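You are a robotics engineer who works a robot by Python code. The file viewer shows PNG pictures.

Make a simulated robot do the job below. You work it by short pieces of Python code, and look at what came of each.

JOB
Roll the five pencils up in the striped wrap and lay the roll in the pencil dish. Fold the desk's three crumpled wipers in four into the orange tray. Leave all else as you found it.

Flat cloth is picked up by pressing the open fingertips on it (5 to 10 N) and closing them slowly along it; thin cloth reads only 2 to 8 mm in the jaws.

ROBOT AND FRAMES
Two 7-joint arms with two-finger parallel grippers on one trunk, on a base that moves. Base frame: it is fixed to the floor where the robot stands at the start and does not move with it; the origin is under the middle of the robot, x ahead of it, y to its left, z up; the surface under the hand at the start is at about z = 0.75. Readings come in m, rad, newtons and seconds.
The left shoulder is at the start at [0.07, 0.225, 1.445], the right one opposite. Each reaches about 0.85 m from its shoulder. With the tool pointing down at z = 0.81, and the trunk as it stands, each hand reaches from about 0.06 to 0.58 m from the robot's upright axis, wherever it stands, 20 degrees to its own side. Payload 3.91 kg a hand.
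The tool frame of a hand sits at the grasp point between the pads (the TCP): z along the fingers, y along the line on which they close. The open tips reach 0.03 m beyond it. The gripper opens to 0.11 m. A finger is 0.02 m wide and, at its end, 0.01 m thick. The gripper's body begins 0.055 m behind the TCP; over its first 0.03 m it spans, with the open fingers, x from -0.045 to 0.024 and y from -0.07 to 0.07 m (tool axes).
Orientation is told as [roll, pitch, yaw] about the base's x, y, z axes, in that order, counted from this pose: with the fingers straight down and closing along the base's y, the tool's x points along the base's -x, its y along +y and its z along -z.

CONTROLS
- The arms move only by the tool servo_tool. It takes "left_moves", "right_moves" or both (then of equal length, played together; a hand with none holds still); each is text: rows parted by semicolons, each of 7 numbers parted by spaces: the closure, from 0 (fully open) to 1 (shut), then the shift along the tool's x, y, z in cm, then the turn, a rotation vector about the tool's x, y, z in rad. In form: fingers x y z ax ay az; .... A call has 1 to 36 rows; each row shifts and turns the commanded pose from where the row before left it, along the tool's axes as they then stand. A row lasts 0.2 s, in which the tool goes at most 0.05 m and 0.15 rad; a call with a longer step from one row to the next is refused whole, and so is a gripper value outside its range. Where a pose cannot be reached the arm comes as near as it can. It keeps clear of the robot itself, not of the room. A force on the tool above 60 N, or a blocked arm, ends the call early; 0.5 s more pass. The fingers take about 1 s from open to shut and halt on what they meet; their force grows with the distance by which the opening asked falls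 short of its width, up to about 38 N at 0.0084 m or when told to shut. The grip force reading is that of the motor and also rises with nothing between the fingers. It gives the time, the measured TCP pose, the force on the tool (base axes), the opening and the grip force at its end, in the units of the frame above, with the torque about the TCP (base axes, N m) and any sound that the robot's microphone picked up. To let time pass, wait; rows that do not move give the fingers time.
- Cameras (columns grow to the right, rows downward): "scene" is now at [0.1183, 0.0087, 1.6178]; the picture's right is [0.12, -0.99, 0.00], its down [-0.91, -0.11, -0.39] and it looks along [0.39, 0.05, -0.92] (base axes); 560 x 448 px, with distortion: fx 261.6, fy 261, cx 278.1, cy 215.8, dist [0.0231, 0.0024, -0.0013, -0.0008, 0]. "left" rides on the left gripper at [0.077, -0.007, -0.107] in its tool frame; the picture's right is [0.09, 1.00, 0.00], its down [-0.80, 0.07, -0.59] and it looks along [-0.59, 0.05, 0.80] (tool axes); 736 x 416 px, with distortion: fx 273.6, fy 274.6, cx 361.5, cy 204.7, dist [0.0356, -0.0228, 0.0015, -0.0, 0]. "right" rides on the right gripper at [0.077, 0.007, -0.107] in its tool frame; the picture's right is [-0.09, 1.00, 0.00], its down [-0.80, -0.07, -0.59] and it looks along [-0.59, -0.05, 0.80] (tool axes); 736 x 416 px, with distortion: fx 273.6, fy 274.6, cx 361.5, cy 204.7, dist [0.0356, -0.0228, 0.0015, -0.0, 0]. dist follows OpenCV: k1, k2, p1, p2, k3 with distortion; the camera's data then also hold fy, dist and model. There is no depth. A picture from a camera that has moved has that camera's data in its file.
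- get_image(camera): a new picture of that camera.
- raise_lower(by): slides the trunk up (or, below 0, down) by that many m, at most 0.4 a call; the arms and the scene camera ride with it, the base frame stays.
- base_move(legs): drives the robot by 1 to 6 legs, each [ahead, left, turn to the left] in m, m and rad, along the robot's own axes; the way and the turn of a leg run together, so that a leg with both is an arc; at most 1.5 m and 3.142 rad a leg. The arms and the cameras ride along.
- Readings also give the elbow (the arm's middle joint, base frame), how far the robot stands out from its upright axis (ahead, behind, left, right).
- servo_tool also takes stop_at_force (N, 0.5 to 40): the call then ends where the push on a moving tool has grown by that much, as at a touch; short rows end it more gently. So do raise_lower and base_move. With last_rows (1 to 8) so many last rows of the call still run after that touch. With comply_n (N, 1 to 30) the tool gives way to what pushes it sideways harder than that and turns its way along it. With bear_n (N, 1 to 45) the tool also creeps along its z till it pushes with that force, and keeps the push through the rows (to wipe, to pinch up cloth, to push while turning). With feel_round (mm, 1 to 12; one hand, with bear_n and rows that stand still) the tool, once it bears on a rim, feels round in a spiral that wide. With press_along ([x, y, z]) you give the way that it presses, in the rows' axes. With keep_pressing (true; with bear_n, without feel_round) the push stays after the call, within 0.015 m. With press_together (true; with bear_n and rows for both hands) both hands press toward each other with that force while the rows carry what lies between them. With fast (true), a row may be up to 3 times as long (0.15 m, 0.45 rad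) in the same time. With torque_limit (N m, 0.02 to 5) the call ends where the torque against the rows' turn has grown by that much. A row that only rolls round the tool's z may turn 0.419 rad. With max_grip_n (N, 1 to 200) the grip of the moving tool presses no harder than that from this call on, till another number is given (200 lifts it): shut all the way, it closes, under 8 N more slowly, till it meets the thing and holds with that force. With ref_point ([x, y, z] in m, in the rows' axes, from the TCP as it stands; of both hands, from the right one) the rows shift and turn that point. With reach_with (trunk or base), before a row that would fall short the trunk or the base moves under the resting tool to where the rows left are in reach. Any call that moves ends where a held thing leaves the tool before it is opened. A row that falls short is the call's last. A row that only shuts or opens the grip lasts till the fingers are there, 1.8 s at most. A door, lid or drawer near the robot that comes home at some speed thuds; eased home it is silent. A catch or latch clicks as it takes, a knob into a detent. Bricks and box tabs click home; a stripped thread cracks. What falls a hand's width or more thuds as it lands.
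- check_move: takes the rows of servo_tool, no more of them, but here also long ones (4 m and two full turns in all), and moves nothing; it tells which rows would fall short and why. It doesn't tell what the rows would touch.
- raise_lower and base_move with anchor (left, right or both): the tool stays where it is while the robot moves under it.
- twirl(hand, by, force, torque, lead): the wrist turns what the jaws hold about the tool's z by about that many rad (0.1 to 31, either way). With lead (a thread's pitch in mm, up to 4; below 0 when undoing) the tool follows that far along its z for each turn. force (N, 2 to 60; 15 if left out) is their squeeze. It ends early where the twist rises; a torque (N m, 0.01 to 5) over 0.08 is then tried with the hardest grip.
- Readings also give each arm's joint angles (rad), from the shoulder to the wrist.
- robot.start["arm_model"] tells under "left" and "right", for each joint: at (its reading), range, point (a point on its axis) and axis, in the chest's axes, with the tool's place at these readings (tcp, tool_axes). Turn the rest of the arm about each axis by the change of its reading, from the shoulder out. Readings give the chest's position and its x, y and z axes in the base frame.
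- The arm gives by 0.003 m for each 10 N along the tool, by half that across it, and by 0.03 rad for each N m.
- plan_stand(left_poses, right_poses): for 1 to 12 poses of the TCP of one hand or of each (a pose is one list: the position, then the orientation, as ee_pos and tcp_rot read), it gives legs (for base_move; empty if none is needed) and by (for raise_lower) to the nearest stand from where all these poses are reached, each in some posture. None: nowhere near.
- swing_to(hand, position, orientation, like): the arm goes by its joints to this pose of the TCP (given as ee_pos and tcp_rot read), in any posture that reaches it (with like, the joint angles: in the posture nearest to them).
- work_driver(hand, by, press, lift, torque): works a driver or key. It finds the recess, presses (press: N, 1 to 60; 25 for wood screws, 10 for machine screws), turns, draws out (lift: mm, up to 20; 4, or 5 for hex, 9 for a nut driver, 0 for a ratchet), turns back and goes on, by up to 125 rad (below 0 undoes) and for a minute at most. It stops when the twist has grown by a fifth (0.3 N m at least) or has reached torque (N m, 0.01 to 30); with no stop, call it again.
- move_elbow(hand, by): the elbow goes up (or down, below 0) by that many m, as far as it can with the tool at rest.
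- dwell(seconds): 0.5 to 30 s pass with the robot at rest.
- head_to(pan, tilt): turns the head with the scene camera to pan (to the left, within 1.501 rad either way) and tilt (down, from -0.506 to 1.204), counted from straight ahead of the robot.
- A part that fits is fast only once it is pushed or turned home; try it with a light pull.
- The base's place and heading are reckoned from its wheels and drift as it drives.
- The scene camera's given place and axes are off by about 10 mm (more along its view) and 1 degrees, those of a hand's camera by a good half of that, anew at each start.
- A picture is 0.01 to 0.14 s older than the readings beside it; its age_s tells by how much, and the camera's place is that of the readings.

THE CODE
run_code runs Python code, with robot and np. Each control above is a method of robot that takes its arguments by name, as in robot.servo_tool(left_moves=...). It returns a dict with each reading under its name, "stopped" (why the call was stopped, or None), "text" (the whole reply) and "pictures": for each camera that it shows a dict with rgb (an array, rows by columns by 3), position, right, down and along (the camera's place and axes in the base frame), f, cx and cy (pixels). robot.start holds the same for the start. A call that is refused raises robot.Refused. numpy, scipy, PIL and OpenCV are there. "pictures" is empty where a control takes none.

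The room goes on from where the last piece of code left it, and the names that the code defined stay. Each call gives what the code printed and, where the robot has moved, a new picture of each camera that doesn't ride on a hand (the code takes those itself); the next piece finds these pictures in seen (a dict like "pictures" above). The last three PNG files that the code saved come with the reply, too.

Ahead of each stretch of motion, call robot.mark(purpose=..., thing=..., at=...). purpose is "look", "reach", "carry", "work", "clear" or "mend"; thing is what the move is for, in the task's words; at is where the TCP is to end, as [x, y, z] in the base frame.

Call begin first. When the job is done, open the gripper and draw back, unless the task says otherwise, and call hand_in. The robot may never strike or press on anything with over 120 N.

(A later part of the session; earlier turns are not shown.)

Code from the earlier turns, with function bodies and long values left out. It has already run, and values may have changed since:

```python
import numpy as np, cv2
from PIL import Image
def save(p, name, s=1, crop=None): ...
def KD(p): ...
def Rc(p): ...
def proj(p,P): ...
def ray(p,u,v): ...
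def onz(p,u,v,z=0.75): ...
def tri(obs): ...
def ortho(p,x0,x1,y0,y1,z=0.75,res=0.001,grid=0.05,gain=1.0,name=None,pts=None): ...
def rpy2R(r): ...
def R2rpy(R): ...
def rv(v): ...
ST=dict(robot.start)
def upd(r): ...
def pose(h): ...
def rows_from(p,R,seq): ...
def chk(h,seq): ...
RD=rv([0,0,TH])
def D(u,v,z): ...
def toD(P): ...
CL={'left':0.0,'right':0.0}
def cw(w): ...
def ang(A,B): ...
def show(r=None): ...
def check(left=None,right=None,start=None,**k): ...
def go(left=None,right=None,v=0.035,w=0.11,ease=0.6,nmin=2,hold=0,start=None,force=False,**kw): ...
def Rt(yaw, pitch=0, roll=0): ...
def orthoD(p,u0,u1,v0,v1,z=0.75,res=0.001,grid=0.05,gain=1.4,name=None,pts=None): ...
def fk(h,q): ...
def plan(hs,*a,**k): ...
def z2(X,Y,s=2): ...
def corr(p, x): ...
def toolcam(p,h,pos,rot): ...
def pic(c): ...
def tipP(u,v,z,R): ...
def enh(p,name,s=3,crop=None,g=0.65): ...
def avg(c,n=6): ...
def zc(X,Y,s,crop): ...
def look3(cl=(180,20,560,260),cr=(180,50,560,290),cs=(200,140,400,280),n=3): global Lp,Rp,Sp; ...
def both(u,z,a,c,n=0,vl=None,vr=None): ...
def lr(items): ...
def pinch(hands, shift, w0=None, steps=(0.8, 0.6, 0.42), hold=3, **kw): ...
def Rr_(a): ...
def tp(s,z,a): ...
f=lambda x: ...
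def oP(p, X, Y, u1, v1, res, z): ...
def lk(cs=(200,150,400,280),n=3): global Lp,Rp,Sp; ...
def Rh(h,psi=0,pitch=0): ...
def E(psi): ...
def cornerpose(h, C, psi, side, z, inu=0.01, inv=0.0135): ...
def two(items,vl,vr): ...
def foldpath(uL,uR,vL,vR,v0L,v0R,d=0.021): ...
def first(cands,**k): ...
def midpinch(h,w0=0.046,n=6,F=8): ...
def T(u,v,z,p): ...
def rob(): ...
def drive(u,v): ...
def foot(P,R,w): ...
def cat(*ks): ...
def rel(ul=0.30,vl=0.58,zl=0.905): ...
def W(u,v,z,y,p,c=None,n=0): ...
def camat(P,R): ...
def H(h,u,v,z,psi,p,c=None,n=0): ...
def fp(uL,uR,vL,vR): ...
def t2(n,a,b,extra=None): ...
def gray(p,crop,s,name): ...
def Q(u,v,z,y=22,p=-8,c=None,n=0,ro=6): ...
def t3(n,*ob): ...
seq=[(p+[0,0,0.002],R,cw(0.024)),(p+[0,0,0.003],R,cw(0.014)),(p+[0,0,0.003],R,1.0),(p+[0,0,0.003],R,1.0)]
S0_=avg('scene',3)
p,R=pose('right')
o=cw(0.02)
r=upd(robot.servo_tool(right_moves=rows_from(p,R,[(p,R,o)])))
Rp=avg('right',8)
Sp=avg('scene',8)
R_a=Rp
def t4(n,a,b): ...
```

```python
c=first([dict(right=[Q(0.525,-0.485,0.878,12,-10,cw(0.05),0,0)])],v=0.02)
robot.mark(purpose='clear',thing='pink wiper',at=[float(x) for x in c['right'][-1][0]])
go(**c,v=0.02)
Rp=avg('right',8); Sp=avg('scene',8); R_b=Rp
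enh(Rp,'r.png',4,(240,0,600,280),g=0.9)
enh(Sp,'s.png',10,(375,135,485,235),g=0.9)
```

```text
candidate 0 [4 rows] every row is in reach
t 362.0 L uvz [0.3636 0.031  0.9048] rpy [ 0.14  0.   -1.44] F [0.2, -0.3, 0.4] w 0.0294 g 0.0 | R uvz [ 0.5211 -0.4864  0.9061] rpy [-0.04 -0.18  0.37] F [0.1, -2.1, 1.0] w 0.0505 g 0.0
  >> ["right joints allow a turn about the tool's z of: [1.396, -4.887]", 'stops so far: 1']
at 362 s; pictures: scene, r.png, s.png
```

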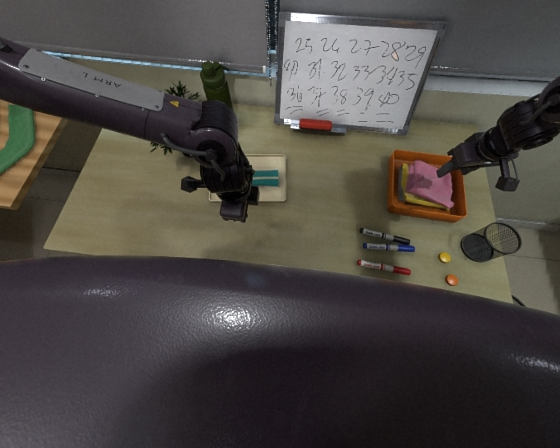

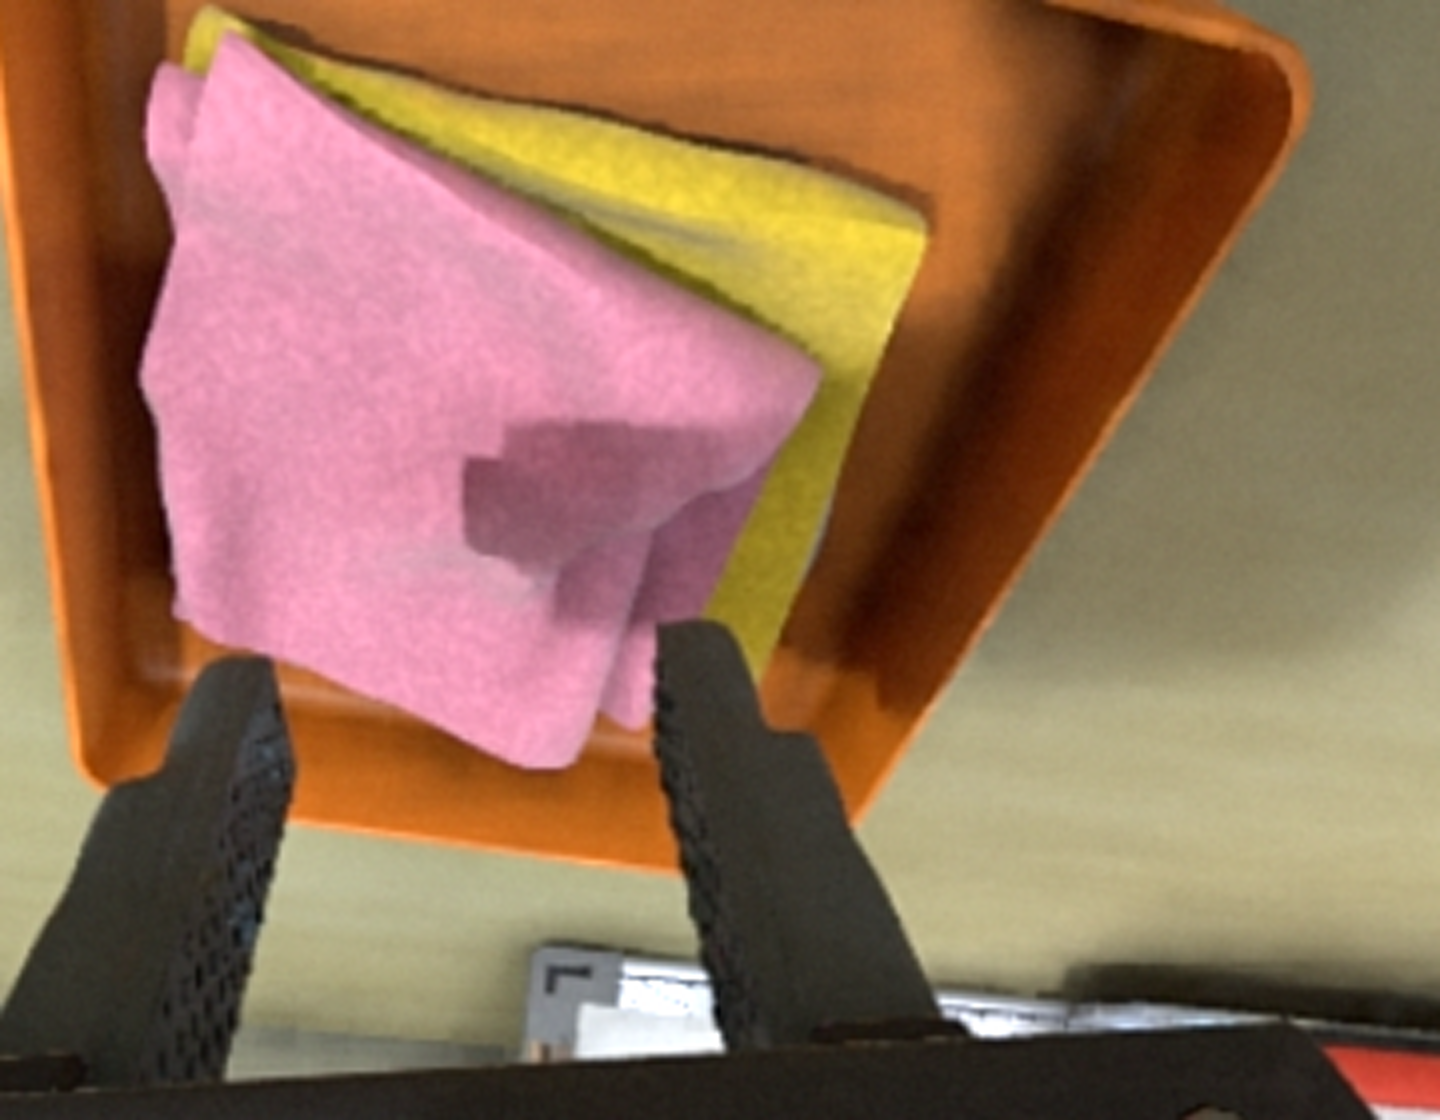

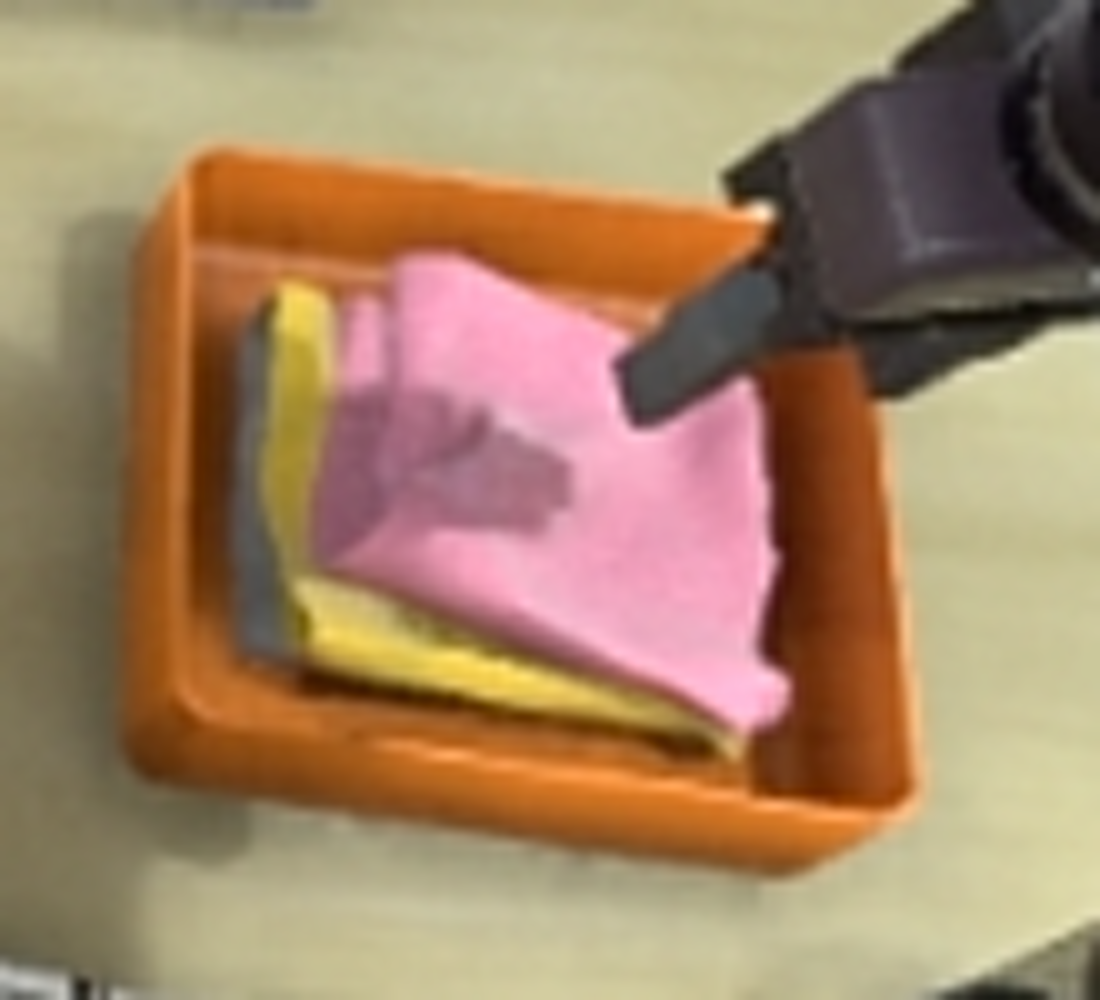

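```python
R_b=avg('right',16)
def hmap(pa,pb,u0=0.46,u1=0.65,v0=-0.575,v1=-0.38,res=0.0006,zs=np.arange(0.755,0.83,0.001),sig=7):
    def prep(p):
        q=dict(p); g=np.log(p['rgb'].astype(np.float32).mean(2)+5); hp=cv2.GaussianBlur(g,(0,0),0.6)-cv2.GaussianBlur(g,(0,0),3)
        return np.clip(hp,-0.03,0.03)
    A,B=prep(pa),prep(pb)
    U,V=np.meshgrid(np.arange(u1,u0,-res),np.arange(v1,v0,-res),indexing='ij')
    sc=[]
    for z in zs:
        P=(RD@np.stack([U.ravel(),V.ravel(),np.full(U.size,z)])).T
        ims=[]
        for p,I in((pa,A),(pb,B)):
            uv=proj(p,P).astype(np.float32); ims.append(cv2.remap(I,uv[:,0].reshape(U.shape),uv[:,1].reshape(U.shape),cv2.INTER_LINEAR))
        f=lambda x:cv2.GaussianBlur(x,(0,0),sig)
        sc.append(f(ims[0]*ims[1])/np.sqrt(f(ims[0]**2)*f(ims[1]**2)+1e-12))
    sc=np.array(sc); return U,V,zs[sc.argmax(0)],sc.max(0)
U,V,Z,S=hmap(R_a,R_b)
print('      '+' '.join('%5.0f'%(V[0,j]*1000) for j in range(25,V.shape[1],20)))
for i in range(15,U.shape[0],20):
    print('%.3f '%U[i,0]+' '.join(('%5.0f'%((Z[i,j]-0.75)*1000) if S[i,j]>0.45 else '    .') for j in range(25,V.shape[1],20)))
im=cv2.applyColorMap(np.clip((Z-0.755)/0.065*255,0,255).astype(np.uint8),cv2.COLORMAP_JET)[...,::-1].copy(); im[S<0.45]=0
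Image.fromarray(im).resize((im.shape[1]*3,im.shape[0]*3)).save('o.png')
```

```text
-395  -407  -419  -431  -443  -455  -467  -479  -491  -503  -515  -527  -539  -551  -563
0.641     .     .     .    12     9    26     .    21    14    50     9     5     .     .    22
0.629     .    58     .    78    79    32    33    31    31    32    15    11     .     .     5
0.617     .    65     .     .    14    33    33    32    26    21    21     7    19    18    12
0.605    66     .     .    32    27    37    30    28     .    31    23    21    26    14     5
0.593     7    20     .     5    39    43    21    21    21    22    23    22    24    24    78
0.581     8    23     5    19    18    42     .     .    23    24    24    21    23    25    69
0.569     7    26    43    23    21    26     .     .     .    29    26    20    20    25    74
0.557     5    21    24     .     .     .    43     .     .    29    23    19    18    23    64
0.545     6    20    25     .     .     .    47     .     .    23    21    19    18    19     6
0.533     7    21    25    47    51    51     .     .    25    21    21    20    18    37    60
0.521     9    25    31    49     .     .     .    30    26     .     .     .     .     .    76
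0.509     .     .     .     .     .     .     .     .     .     .     .     .     .     .     .
0.497     .     .     .     .     .     .     .     .     .     .     .     .     .     .     .
0.485     .     .     .     .     .     .     .     .     .     .     .     .     .     .     .
0.473     .     .     .     .     .     .     .     .     .     .     .     .     .     .     .
0.461     .     .     .     .     .     .     .     .     .     .     .     .     .     .     .
at 362 s; pictures: o.png
```

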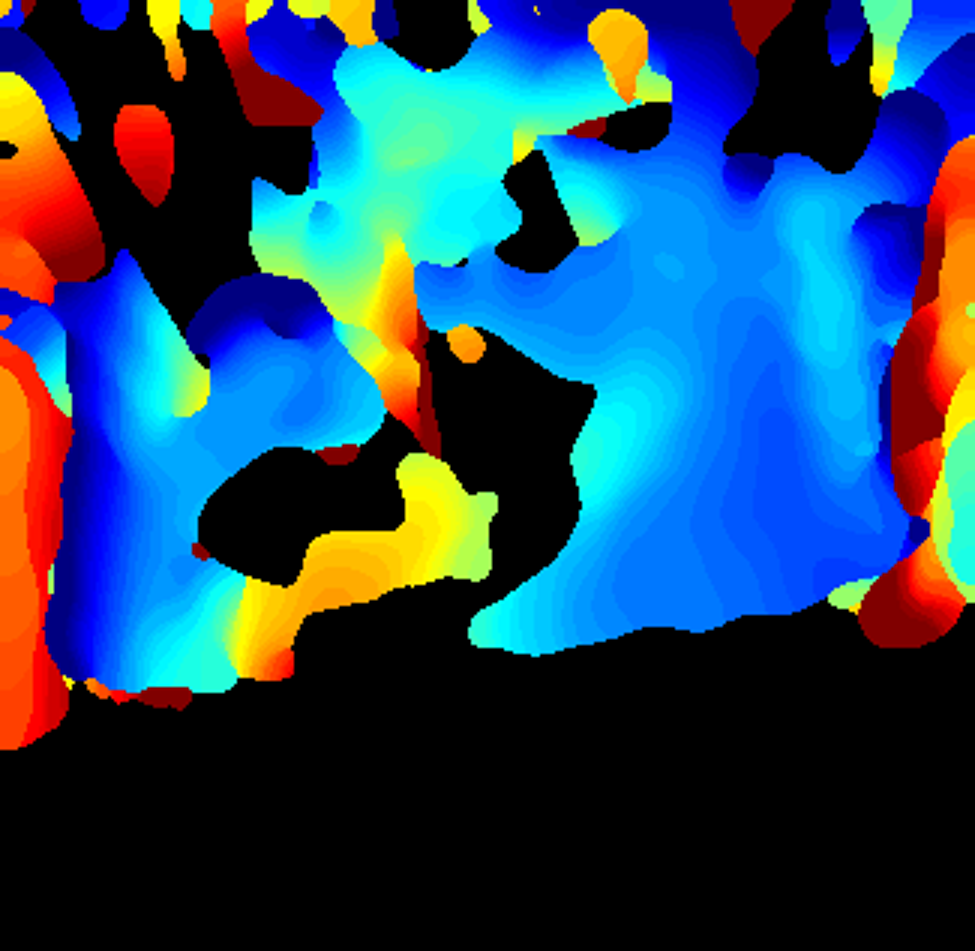

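```python
c=first([dict(right=[Q(0.526,-0.46,0.815,-12,-6,cw(0.02),0,0),Q(0.527,-0.455,0.777,-12,-6,None,5,0)])],v=0.018)
robot.mark(purpose='mend',thing='pink wiper',at=[float(x) for x in c['right'][-1][0]])
go(**c,v=0.018,ease=0.9,hold=2)
Rp=avg('right',3); enh(Rp,'r0.png',3,(120,0,620,290),g=0.9)
robot.mark(purpose='clear',thing='pink wiper',at=[float(x) for x in Q(0.52,-0.47,0.88,0,-10,None,0,0)[0]])
go(right=[Q(0.527,-0.455,0.815,-12,-6,None,3,0),Q(0.525,-0.47,0.878,0,-10,cw(0.05),0,0)],v=0.025)
Rp=avg('right',12); Sp=avg('scene',8); R_c=Rp
enh(Rp,'r.png',4,(220,0,580,280),g=0.9)
enh(Sp,'s.png',10,(375,135,485,235),g=0.9)
```

```text
candidate 0 [9 rows] every row is in reach
t 364.5 L uvz [0.3636 0.0313 0.9047] rpy [ 0.14  0.   -1.44] F [0.2, -0.2, 0.4] w 0.0294 g 0.1 | R uvz [ 0.5235 -0.454   0.8075] rpy [ 0.02 -0.1  -0.06] F [1.0, 0.1, 2.6] w 0.0205 g 0.1
  >> ["right joints allow a turn about the tool's z of: [5.585, -5.411]", 'stops so far: 1']
t 366.2 L uvz [0.3635 0.0311 0.9047] rpy [ 0.14  0.   -1.44] F [-0.2, 0.1, 0.1] w 0.0294 g 0.0 | R uvz [ 0.5189 -0.4707  0.9073] rpy [-0.   -0.18  0.15] F [-0.6, -0.7, 1.8] w 0.0505 g 0.0
  >> ["right joints allow a turn about the tool's z of: [1.222, -5.236]", 'stops so far: 1']
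at 366 s; pictures: scene, r0.png, r.png, s.png
```

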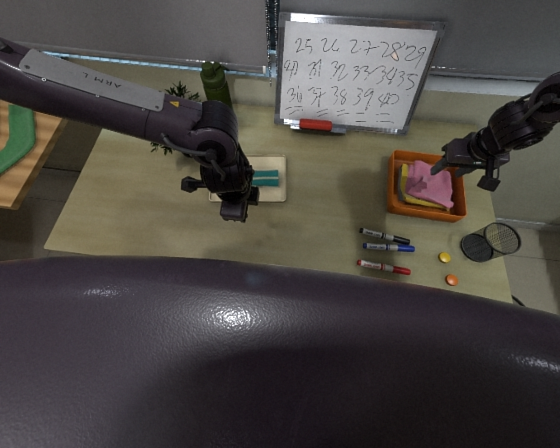

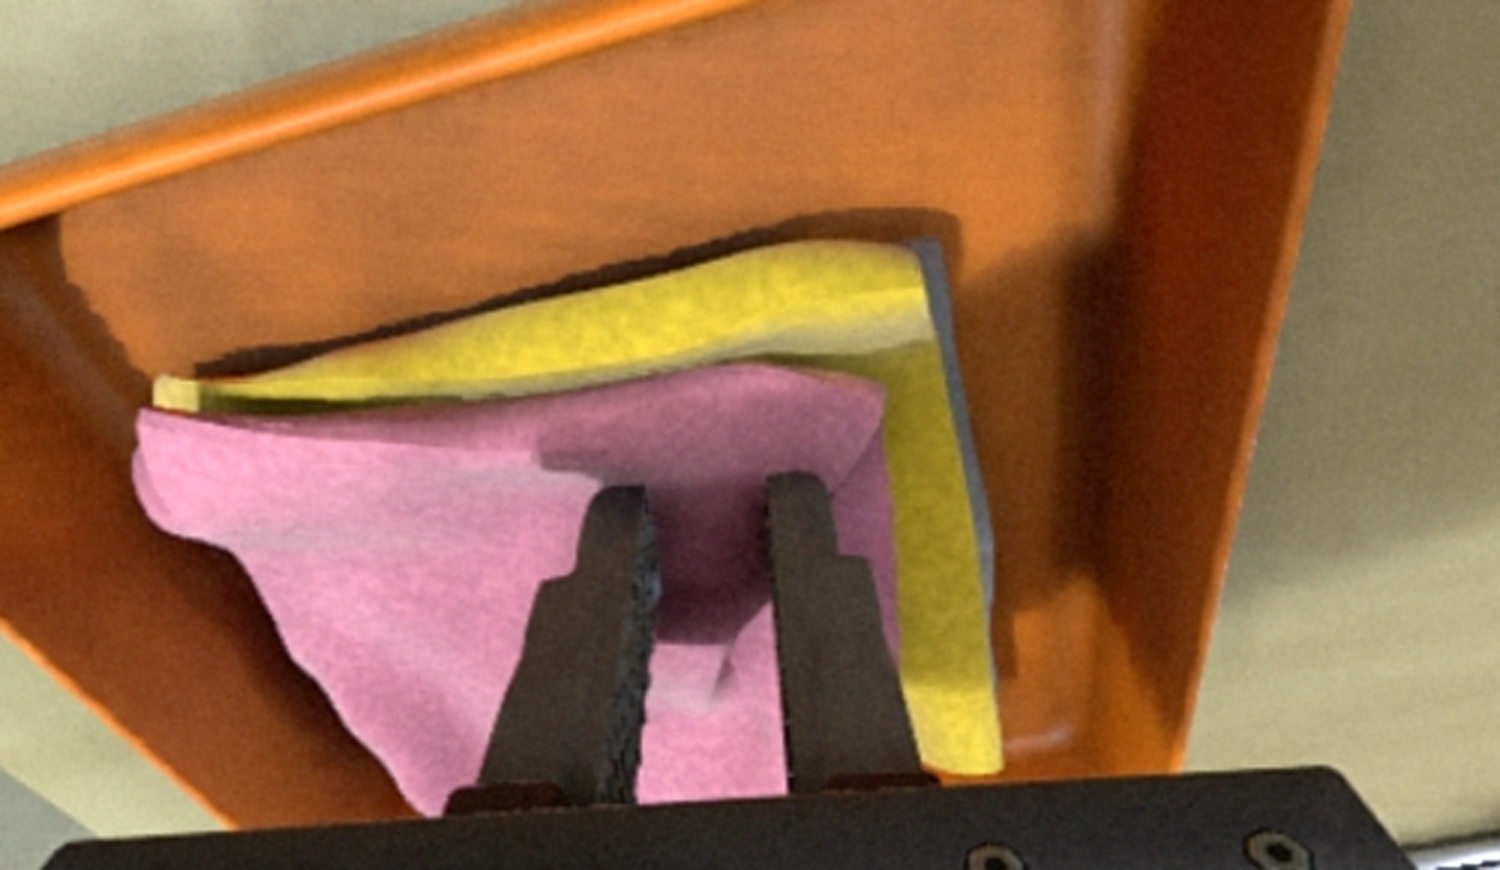

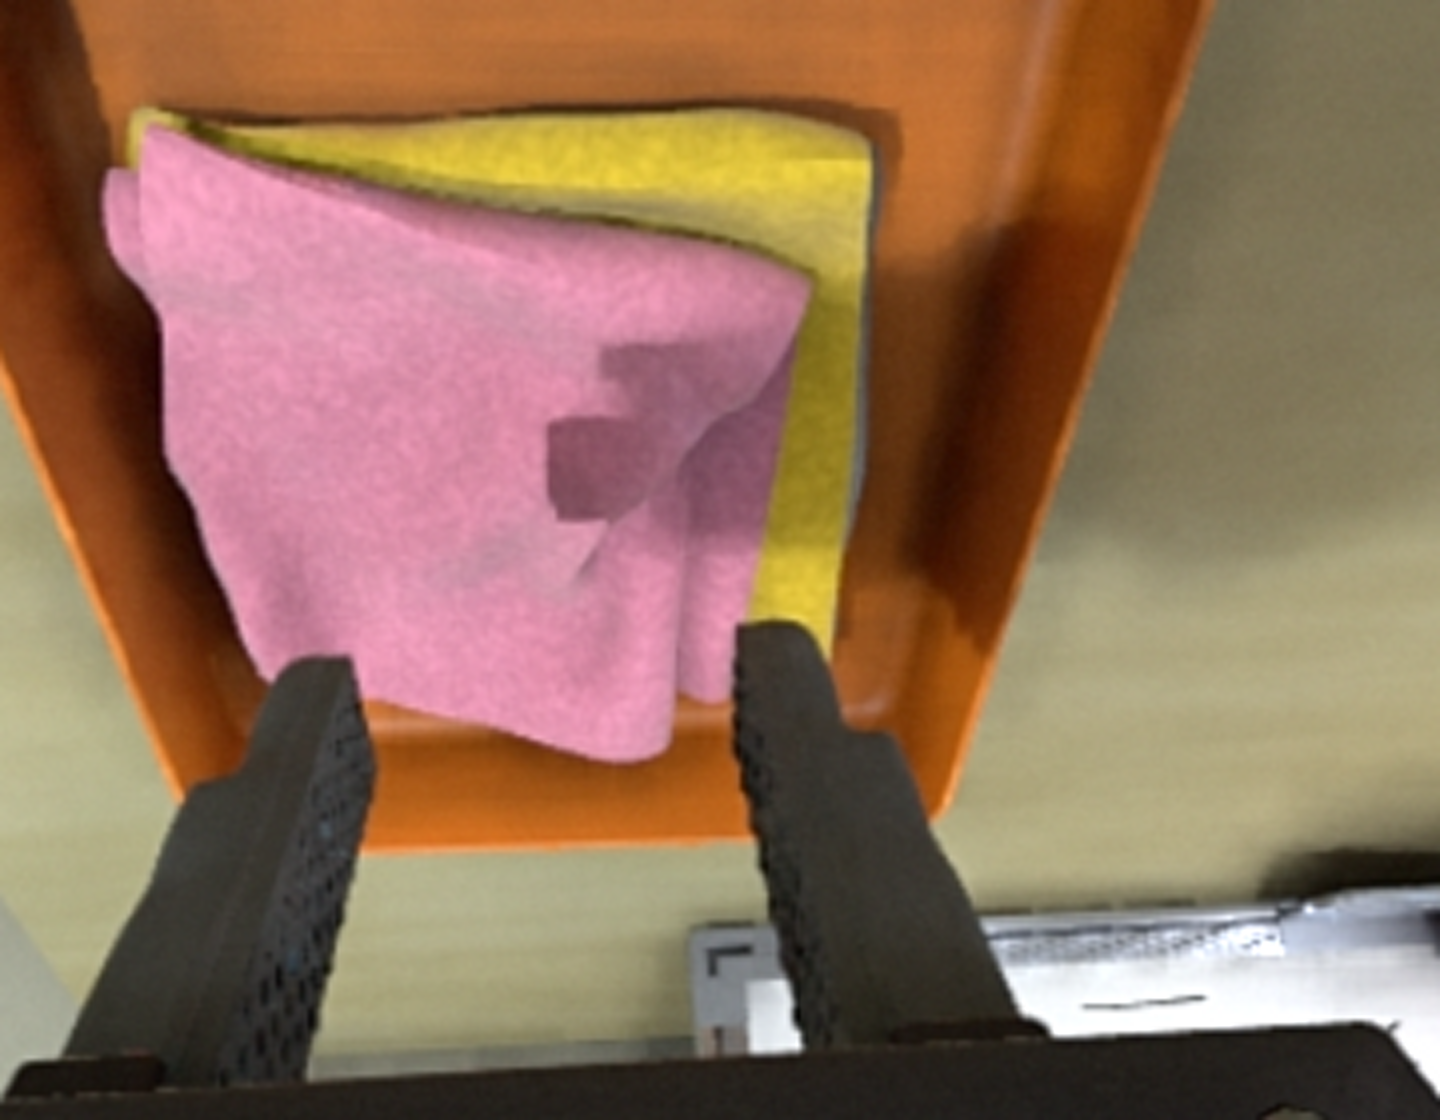

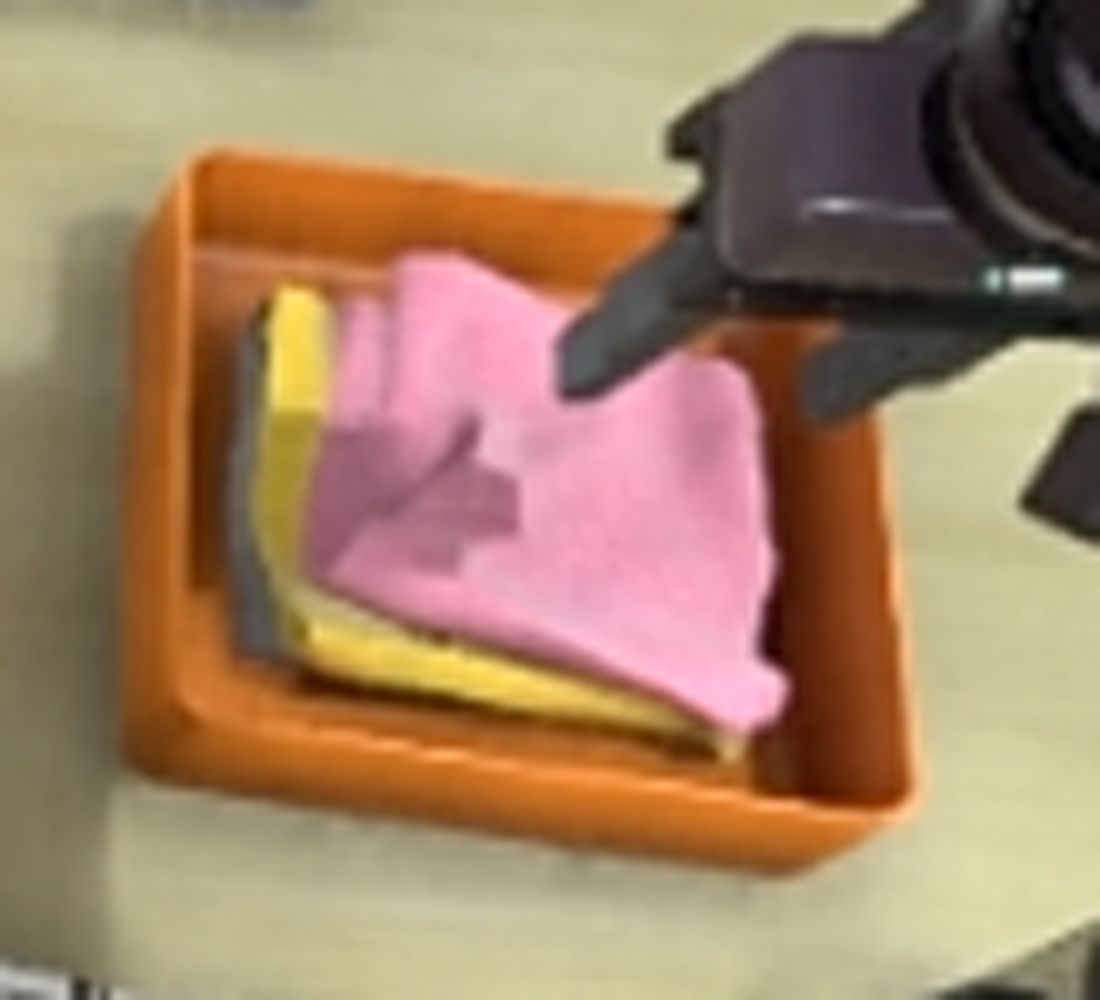

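```python
import inspect
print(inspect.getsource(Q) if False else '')
print(pose('right')); print(pose('left'))
wp=[Q(0.38,-0.32,0.92,0,-8,0.0,0,0)]
print(wp)
print(first([dict(right=wp)]))
```

```text
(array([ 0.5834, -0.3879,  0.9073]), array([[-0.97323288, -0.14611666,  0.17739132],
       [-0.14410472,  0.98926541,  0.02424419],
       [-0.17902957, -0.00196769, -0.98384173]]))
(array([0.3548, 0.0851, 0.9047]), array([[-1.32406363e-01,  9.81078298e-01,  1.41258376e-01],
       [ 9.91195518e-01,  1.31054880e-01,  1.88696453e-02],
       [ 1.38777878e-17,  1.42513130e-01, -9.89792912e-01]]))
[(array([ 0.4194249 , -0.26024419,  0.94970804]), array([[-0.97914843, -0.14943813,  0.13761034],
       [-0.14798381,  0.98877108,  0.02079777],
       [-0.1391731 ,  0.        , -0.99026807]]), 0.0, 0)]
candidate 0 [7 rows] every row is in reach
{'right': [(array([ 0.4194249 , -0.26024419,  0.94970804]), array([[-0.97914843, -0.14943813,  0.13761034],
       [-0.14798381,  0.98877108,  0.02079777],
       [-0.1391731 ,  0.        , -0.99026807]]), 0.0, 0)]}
at 366 s; pictures: scene
```

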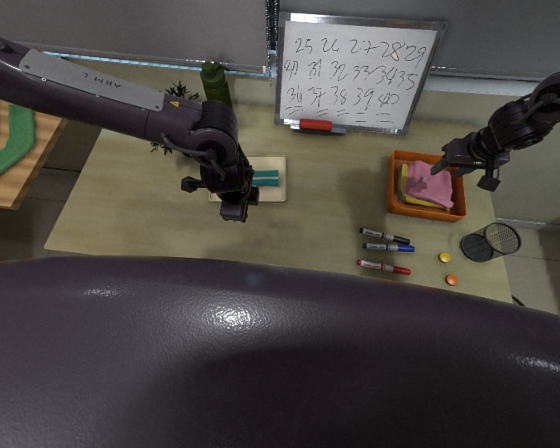

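```python
robot.mark(purpose='clear',thing='pink wiper',at=[float(x) for x in wp[0][0]])
r=go(right=wp,left=[(None,None,0.0)])
print(r['text'] if isinstance(r,dict) else r)
lk()
```

```text
t 368.6 L uvz [0.3637 0.0335 0.9047] rpy [ 0.14 -0.   -1.44] F [0.5, -1.1, -0.3] w 0.1099 g 0.0 | R uvz [ 0.3758 -0.3194  0.9508] rpy [-0.   -0.14  0.15] F [0.0, -2.2, 0.7] w 0.1096 g 0.1
  >> ["left joints allow a turn about the tool's z of: [4.538, -1.745]", "right joints allow a turn about the tool's z of: [0.349, -5.585]", 'stops so far: 1']
time: 368.6
left_ee_pos: [0.3546, 0.0875, 0.9047]
left_tcp_rot: [0.145, -0.002, -1.438]
left_wrist_force: [0.5, -1.1, -0.3]
left_wrist_torque: [0.16, -0.12, 0.05]
left_width: 0.1099
left_grip_force: 0.0
left_joint angles: [1.559, 0.63, -2.1, 2.046, -1.051, -0.389, 1.337]
left_elbow: [0.263, 0.334, 1.3]
right_ee_pos: [0.4193, -0.2597, 0.9508]
right_tcp_rot: [-0.002, -0.141, 0.15]
right_wrist_force: [0.0, -2.2, 0.7]
right_wrist_torque: [0.51, -0.06, 0.1]
right_width: 0.1096
right_grip_force: 0.1
right_joint angles: [1.255, 1.054, -1.573, 2.115, -1.332, -0.401, 2.576]
right_elbow: [0.292, -0.534, 1.262]
left joints allow a turn about the tool's z of: [4.538, -1.745]
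right joints allow a turn about the tool's z of: [0.349, -5.585]
trunk travel left (down, up): [-0.809, 0.131]
robot x, y, heading: [0.0018, -0.0935, 0.146]
stands out: [0.45, 0.26, 0.46, 0.54]
chest position: [0.0044, -0.0956, 1.313]
chest axes: [[0.9898, 0.1425, -0.0037], [-0.1425, 0.9898, 0.0005], [0.0037, 0.0001, 1.0]]
head pan, tilt: [0.117, 1.164]
stops so far: 1
at 369 s; pictures: scene, l.png, r.png, s.png
```

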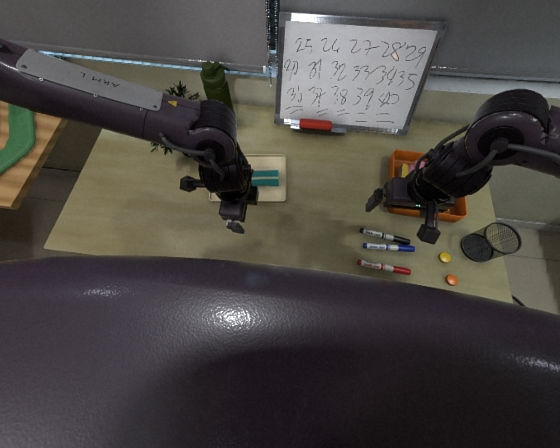

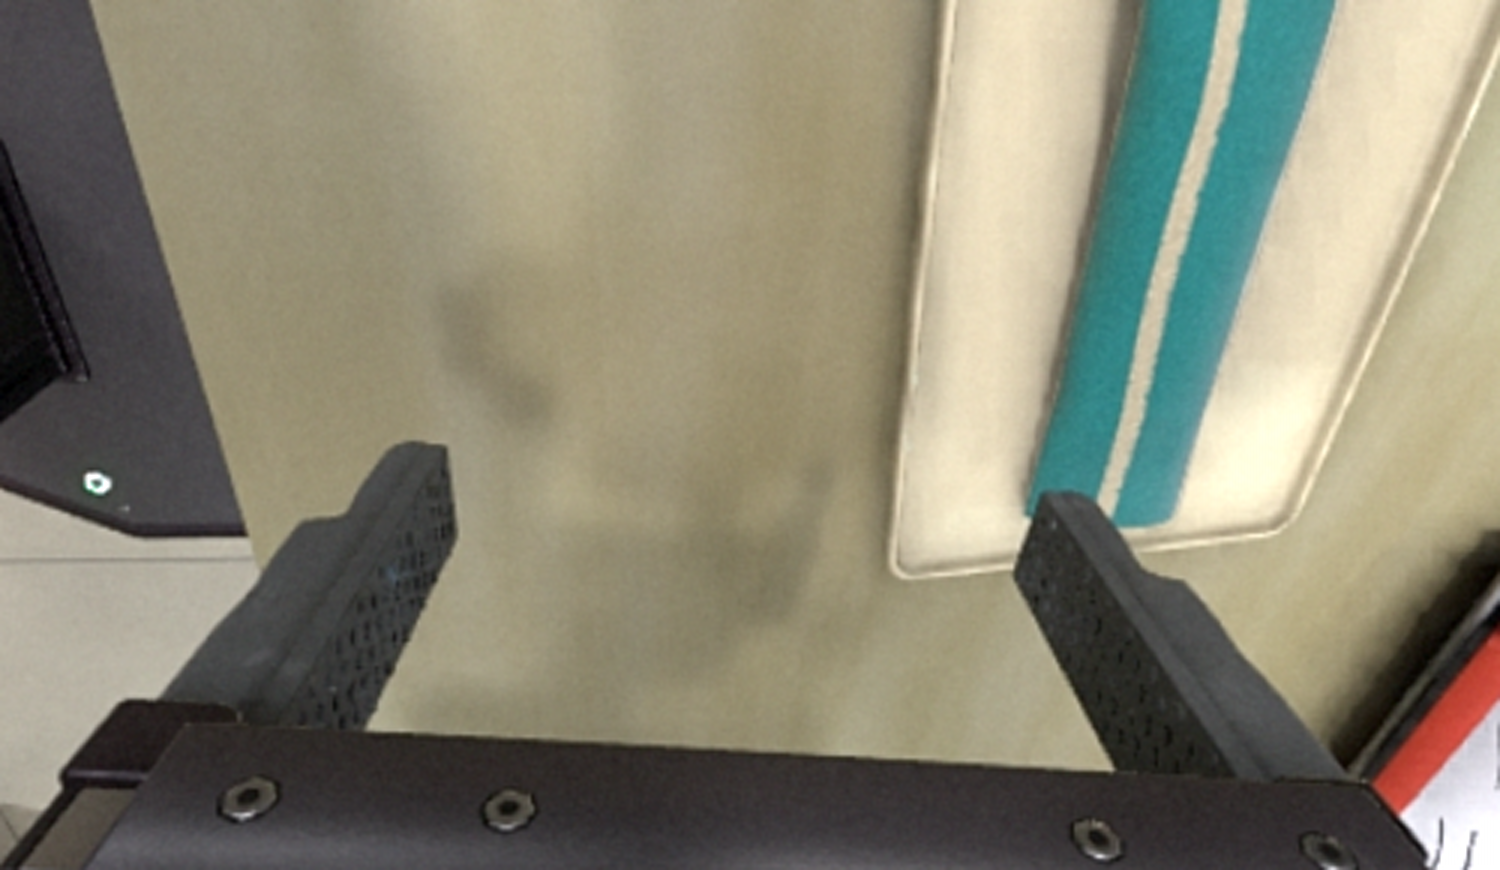

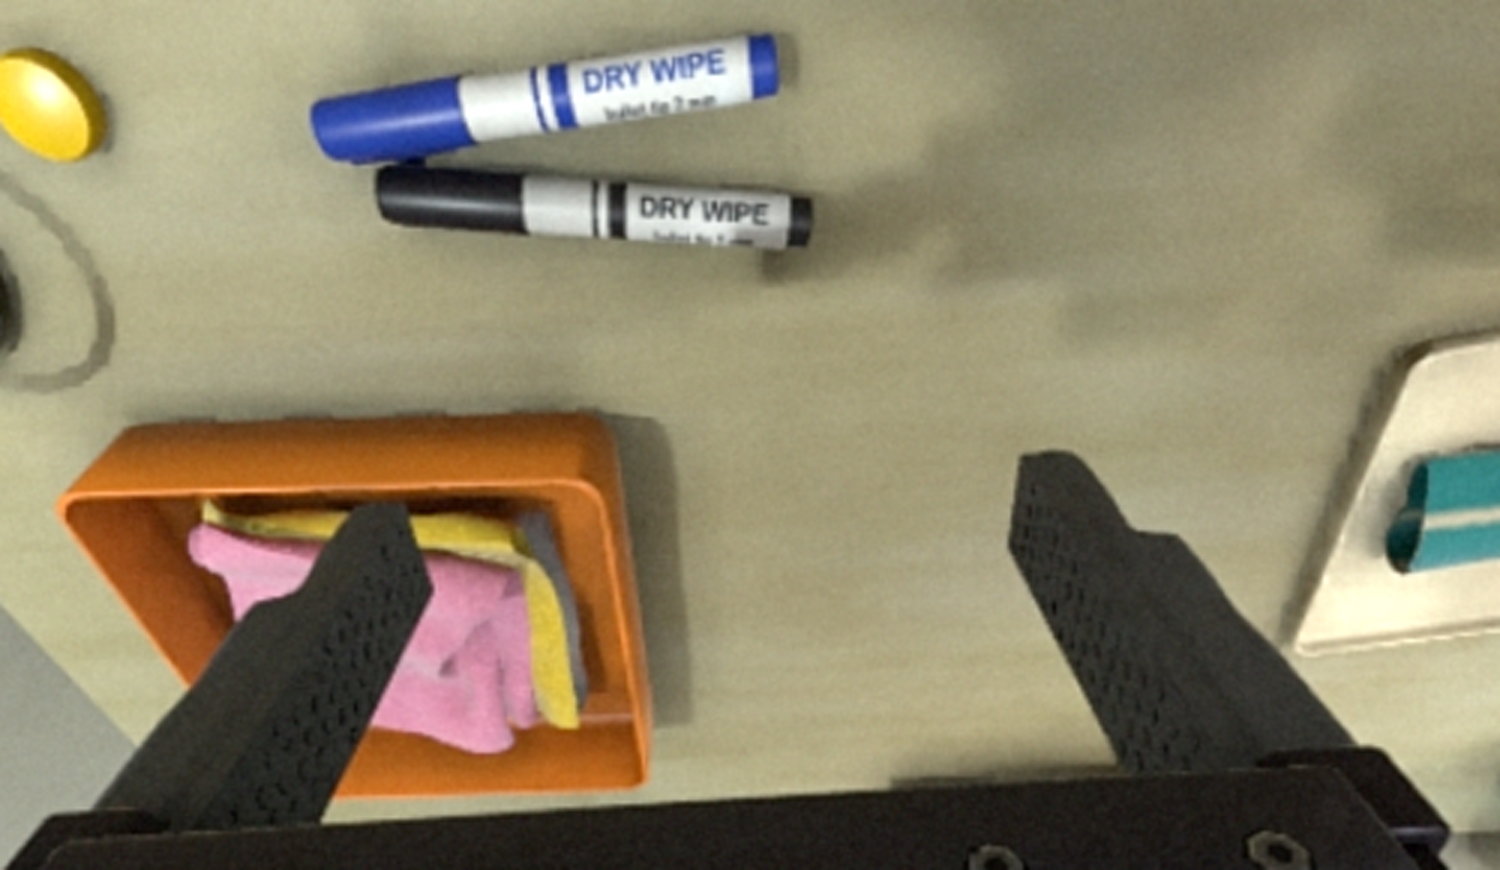

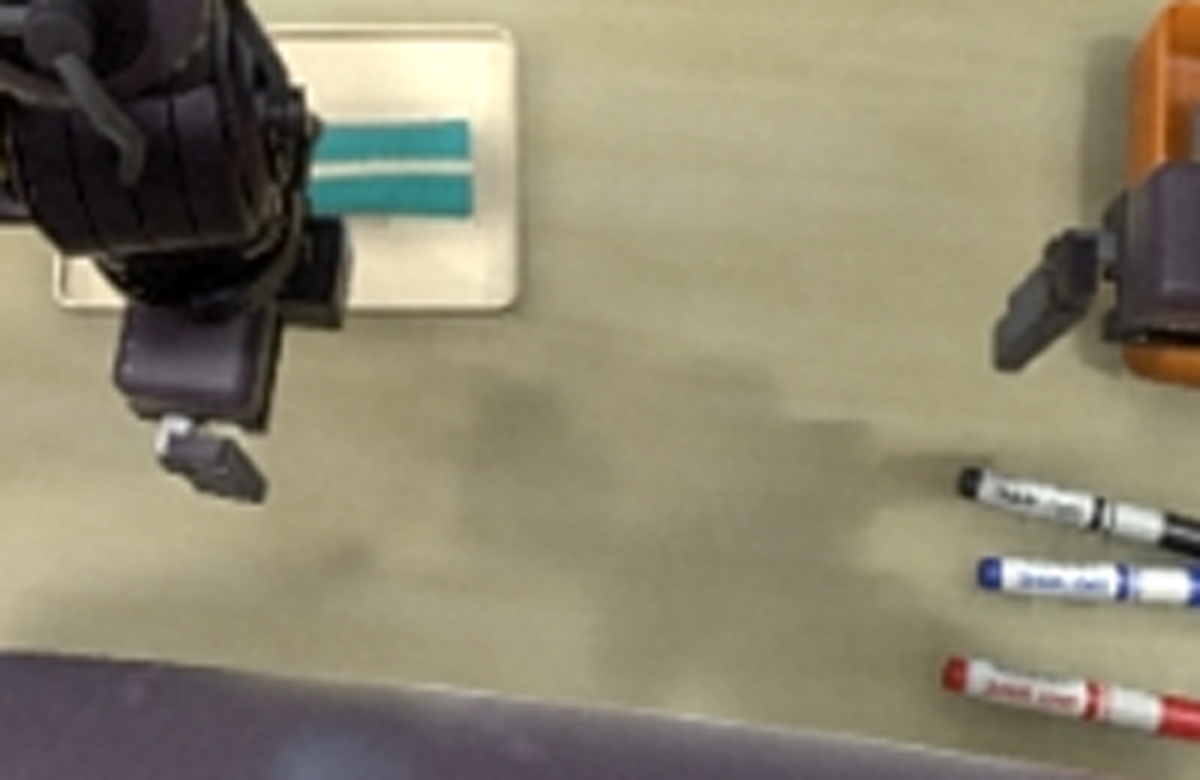

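Request:
hand_in()

```text
Handed in.
```

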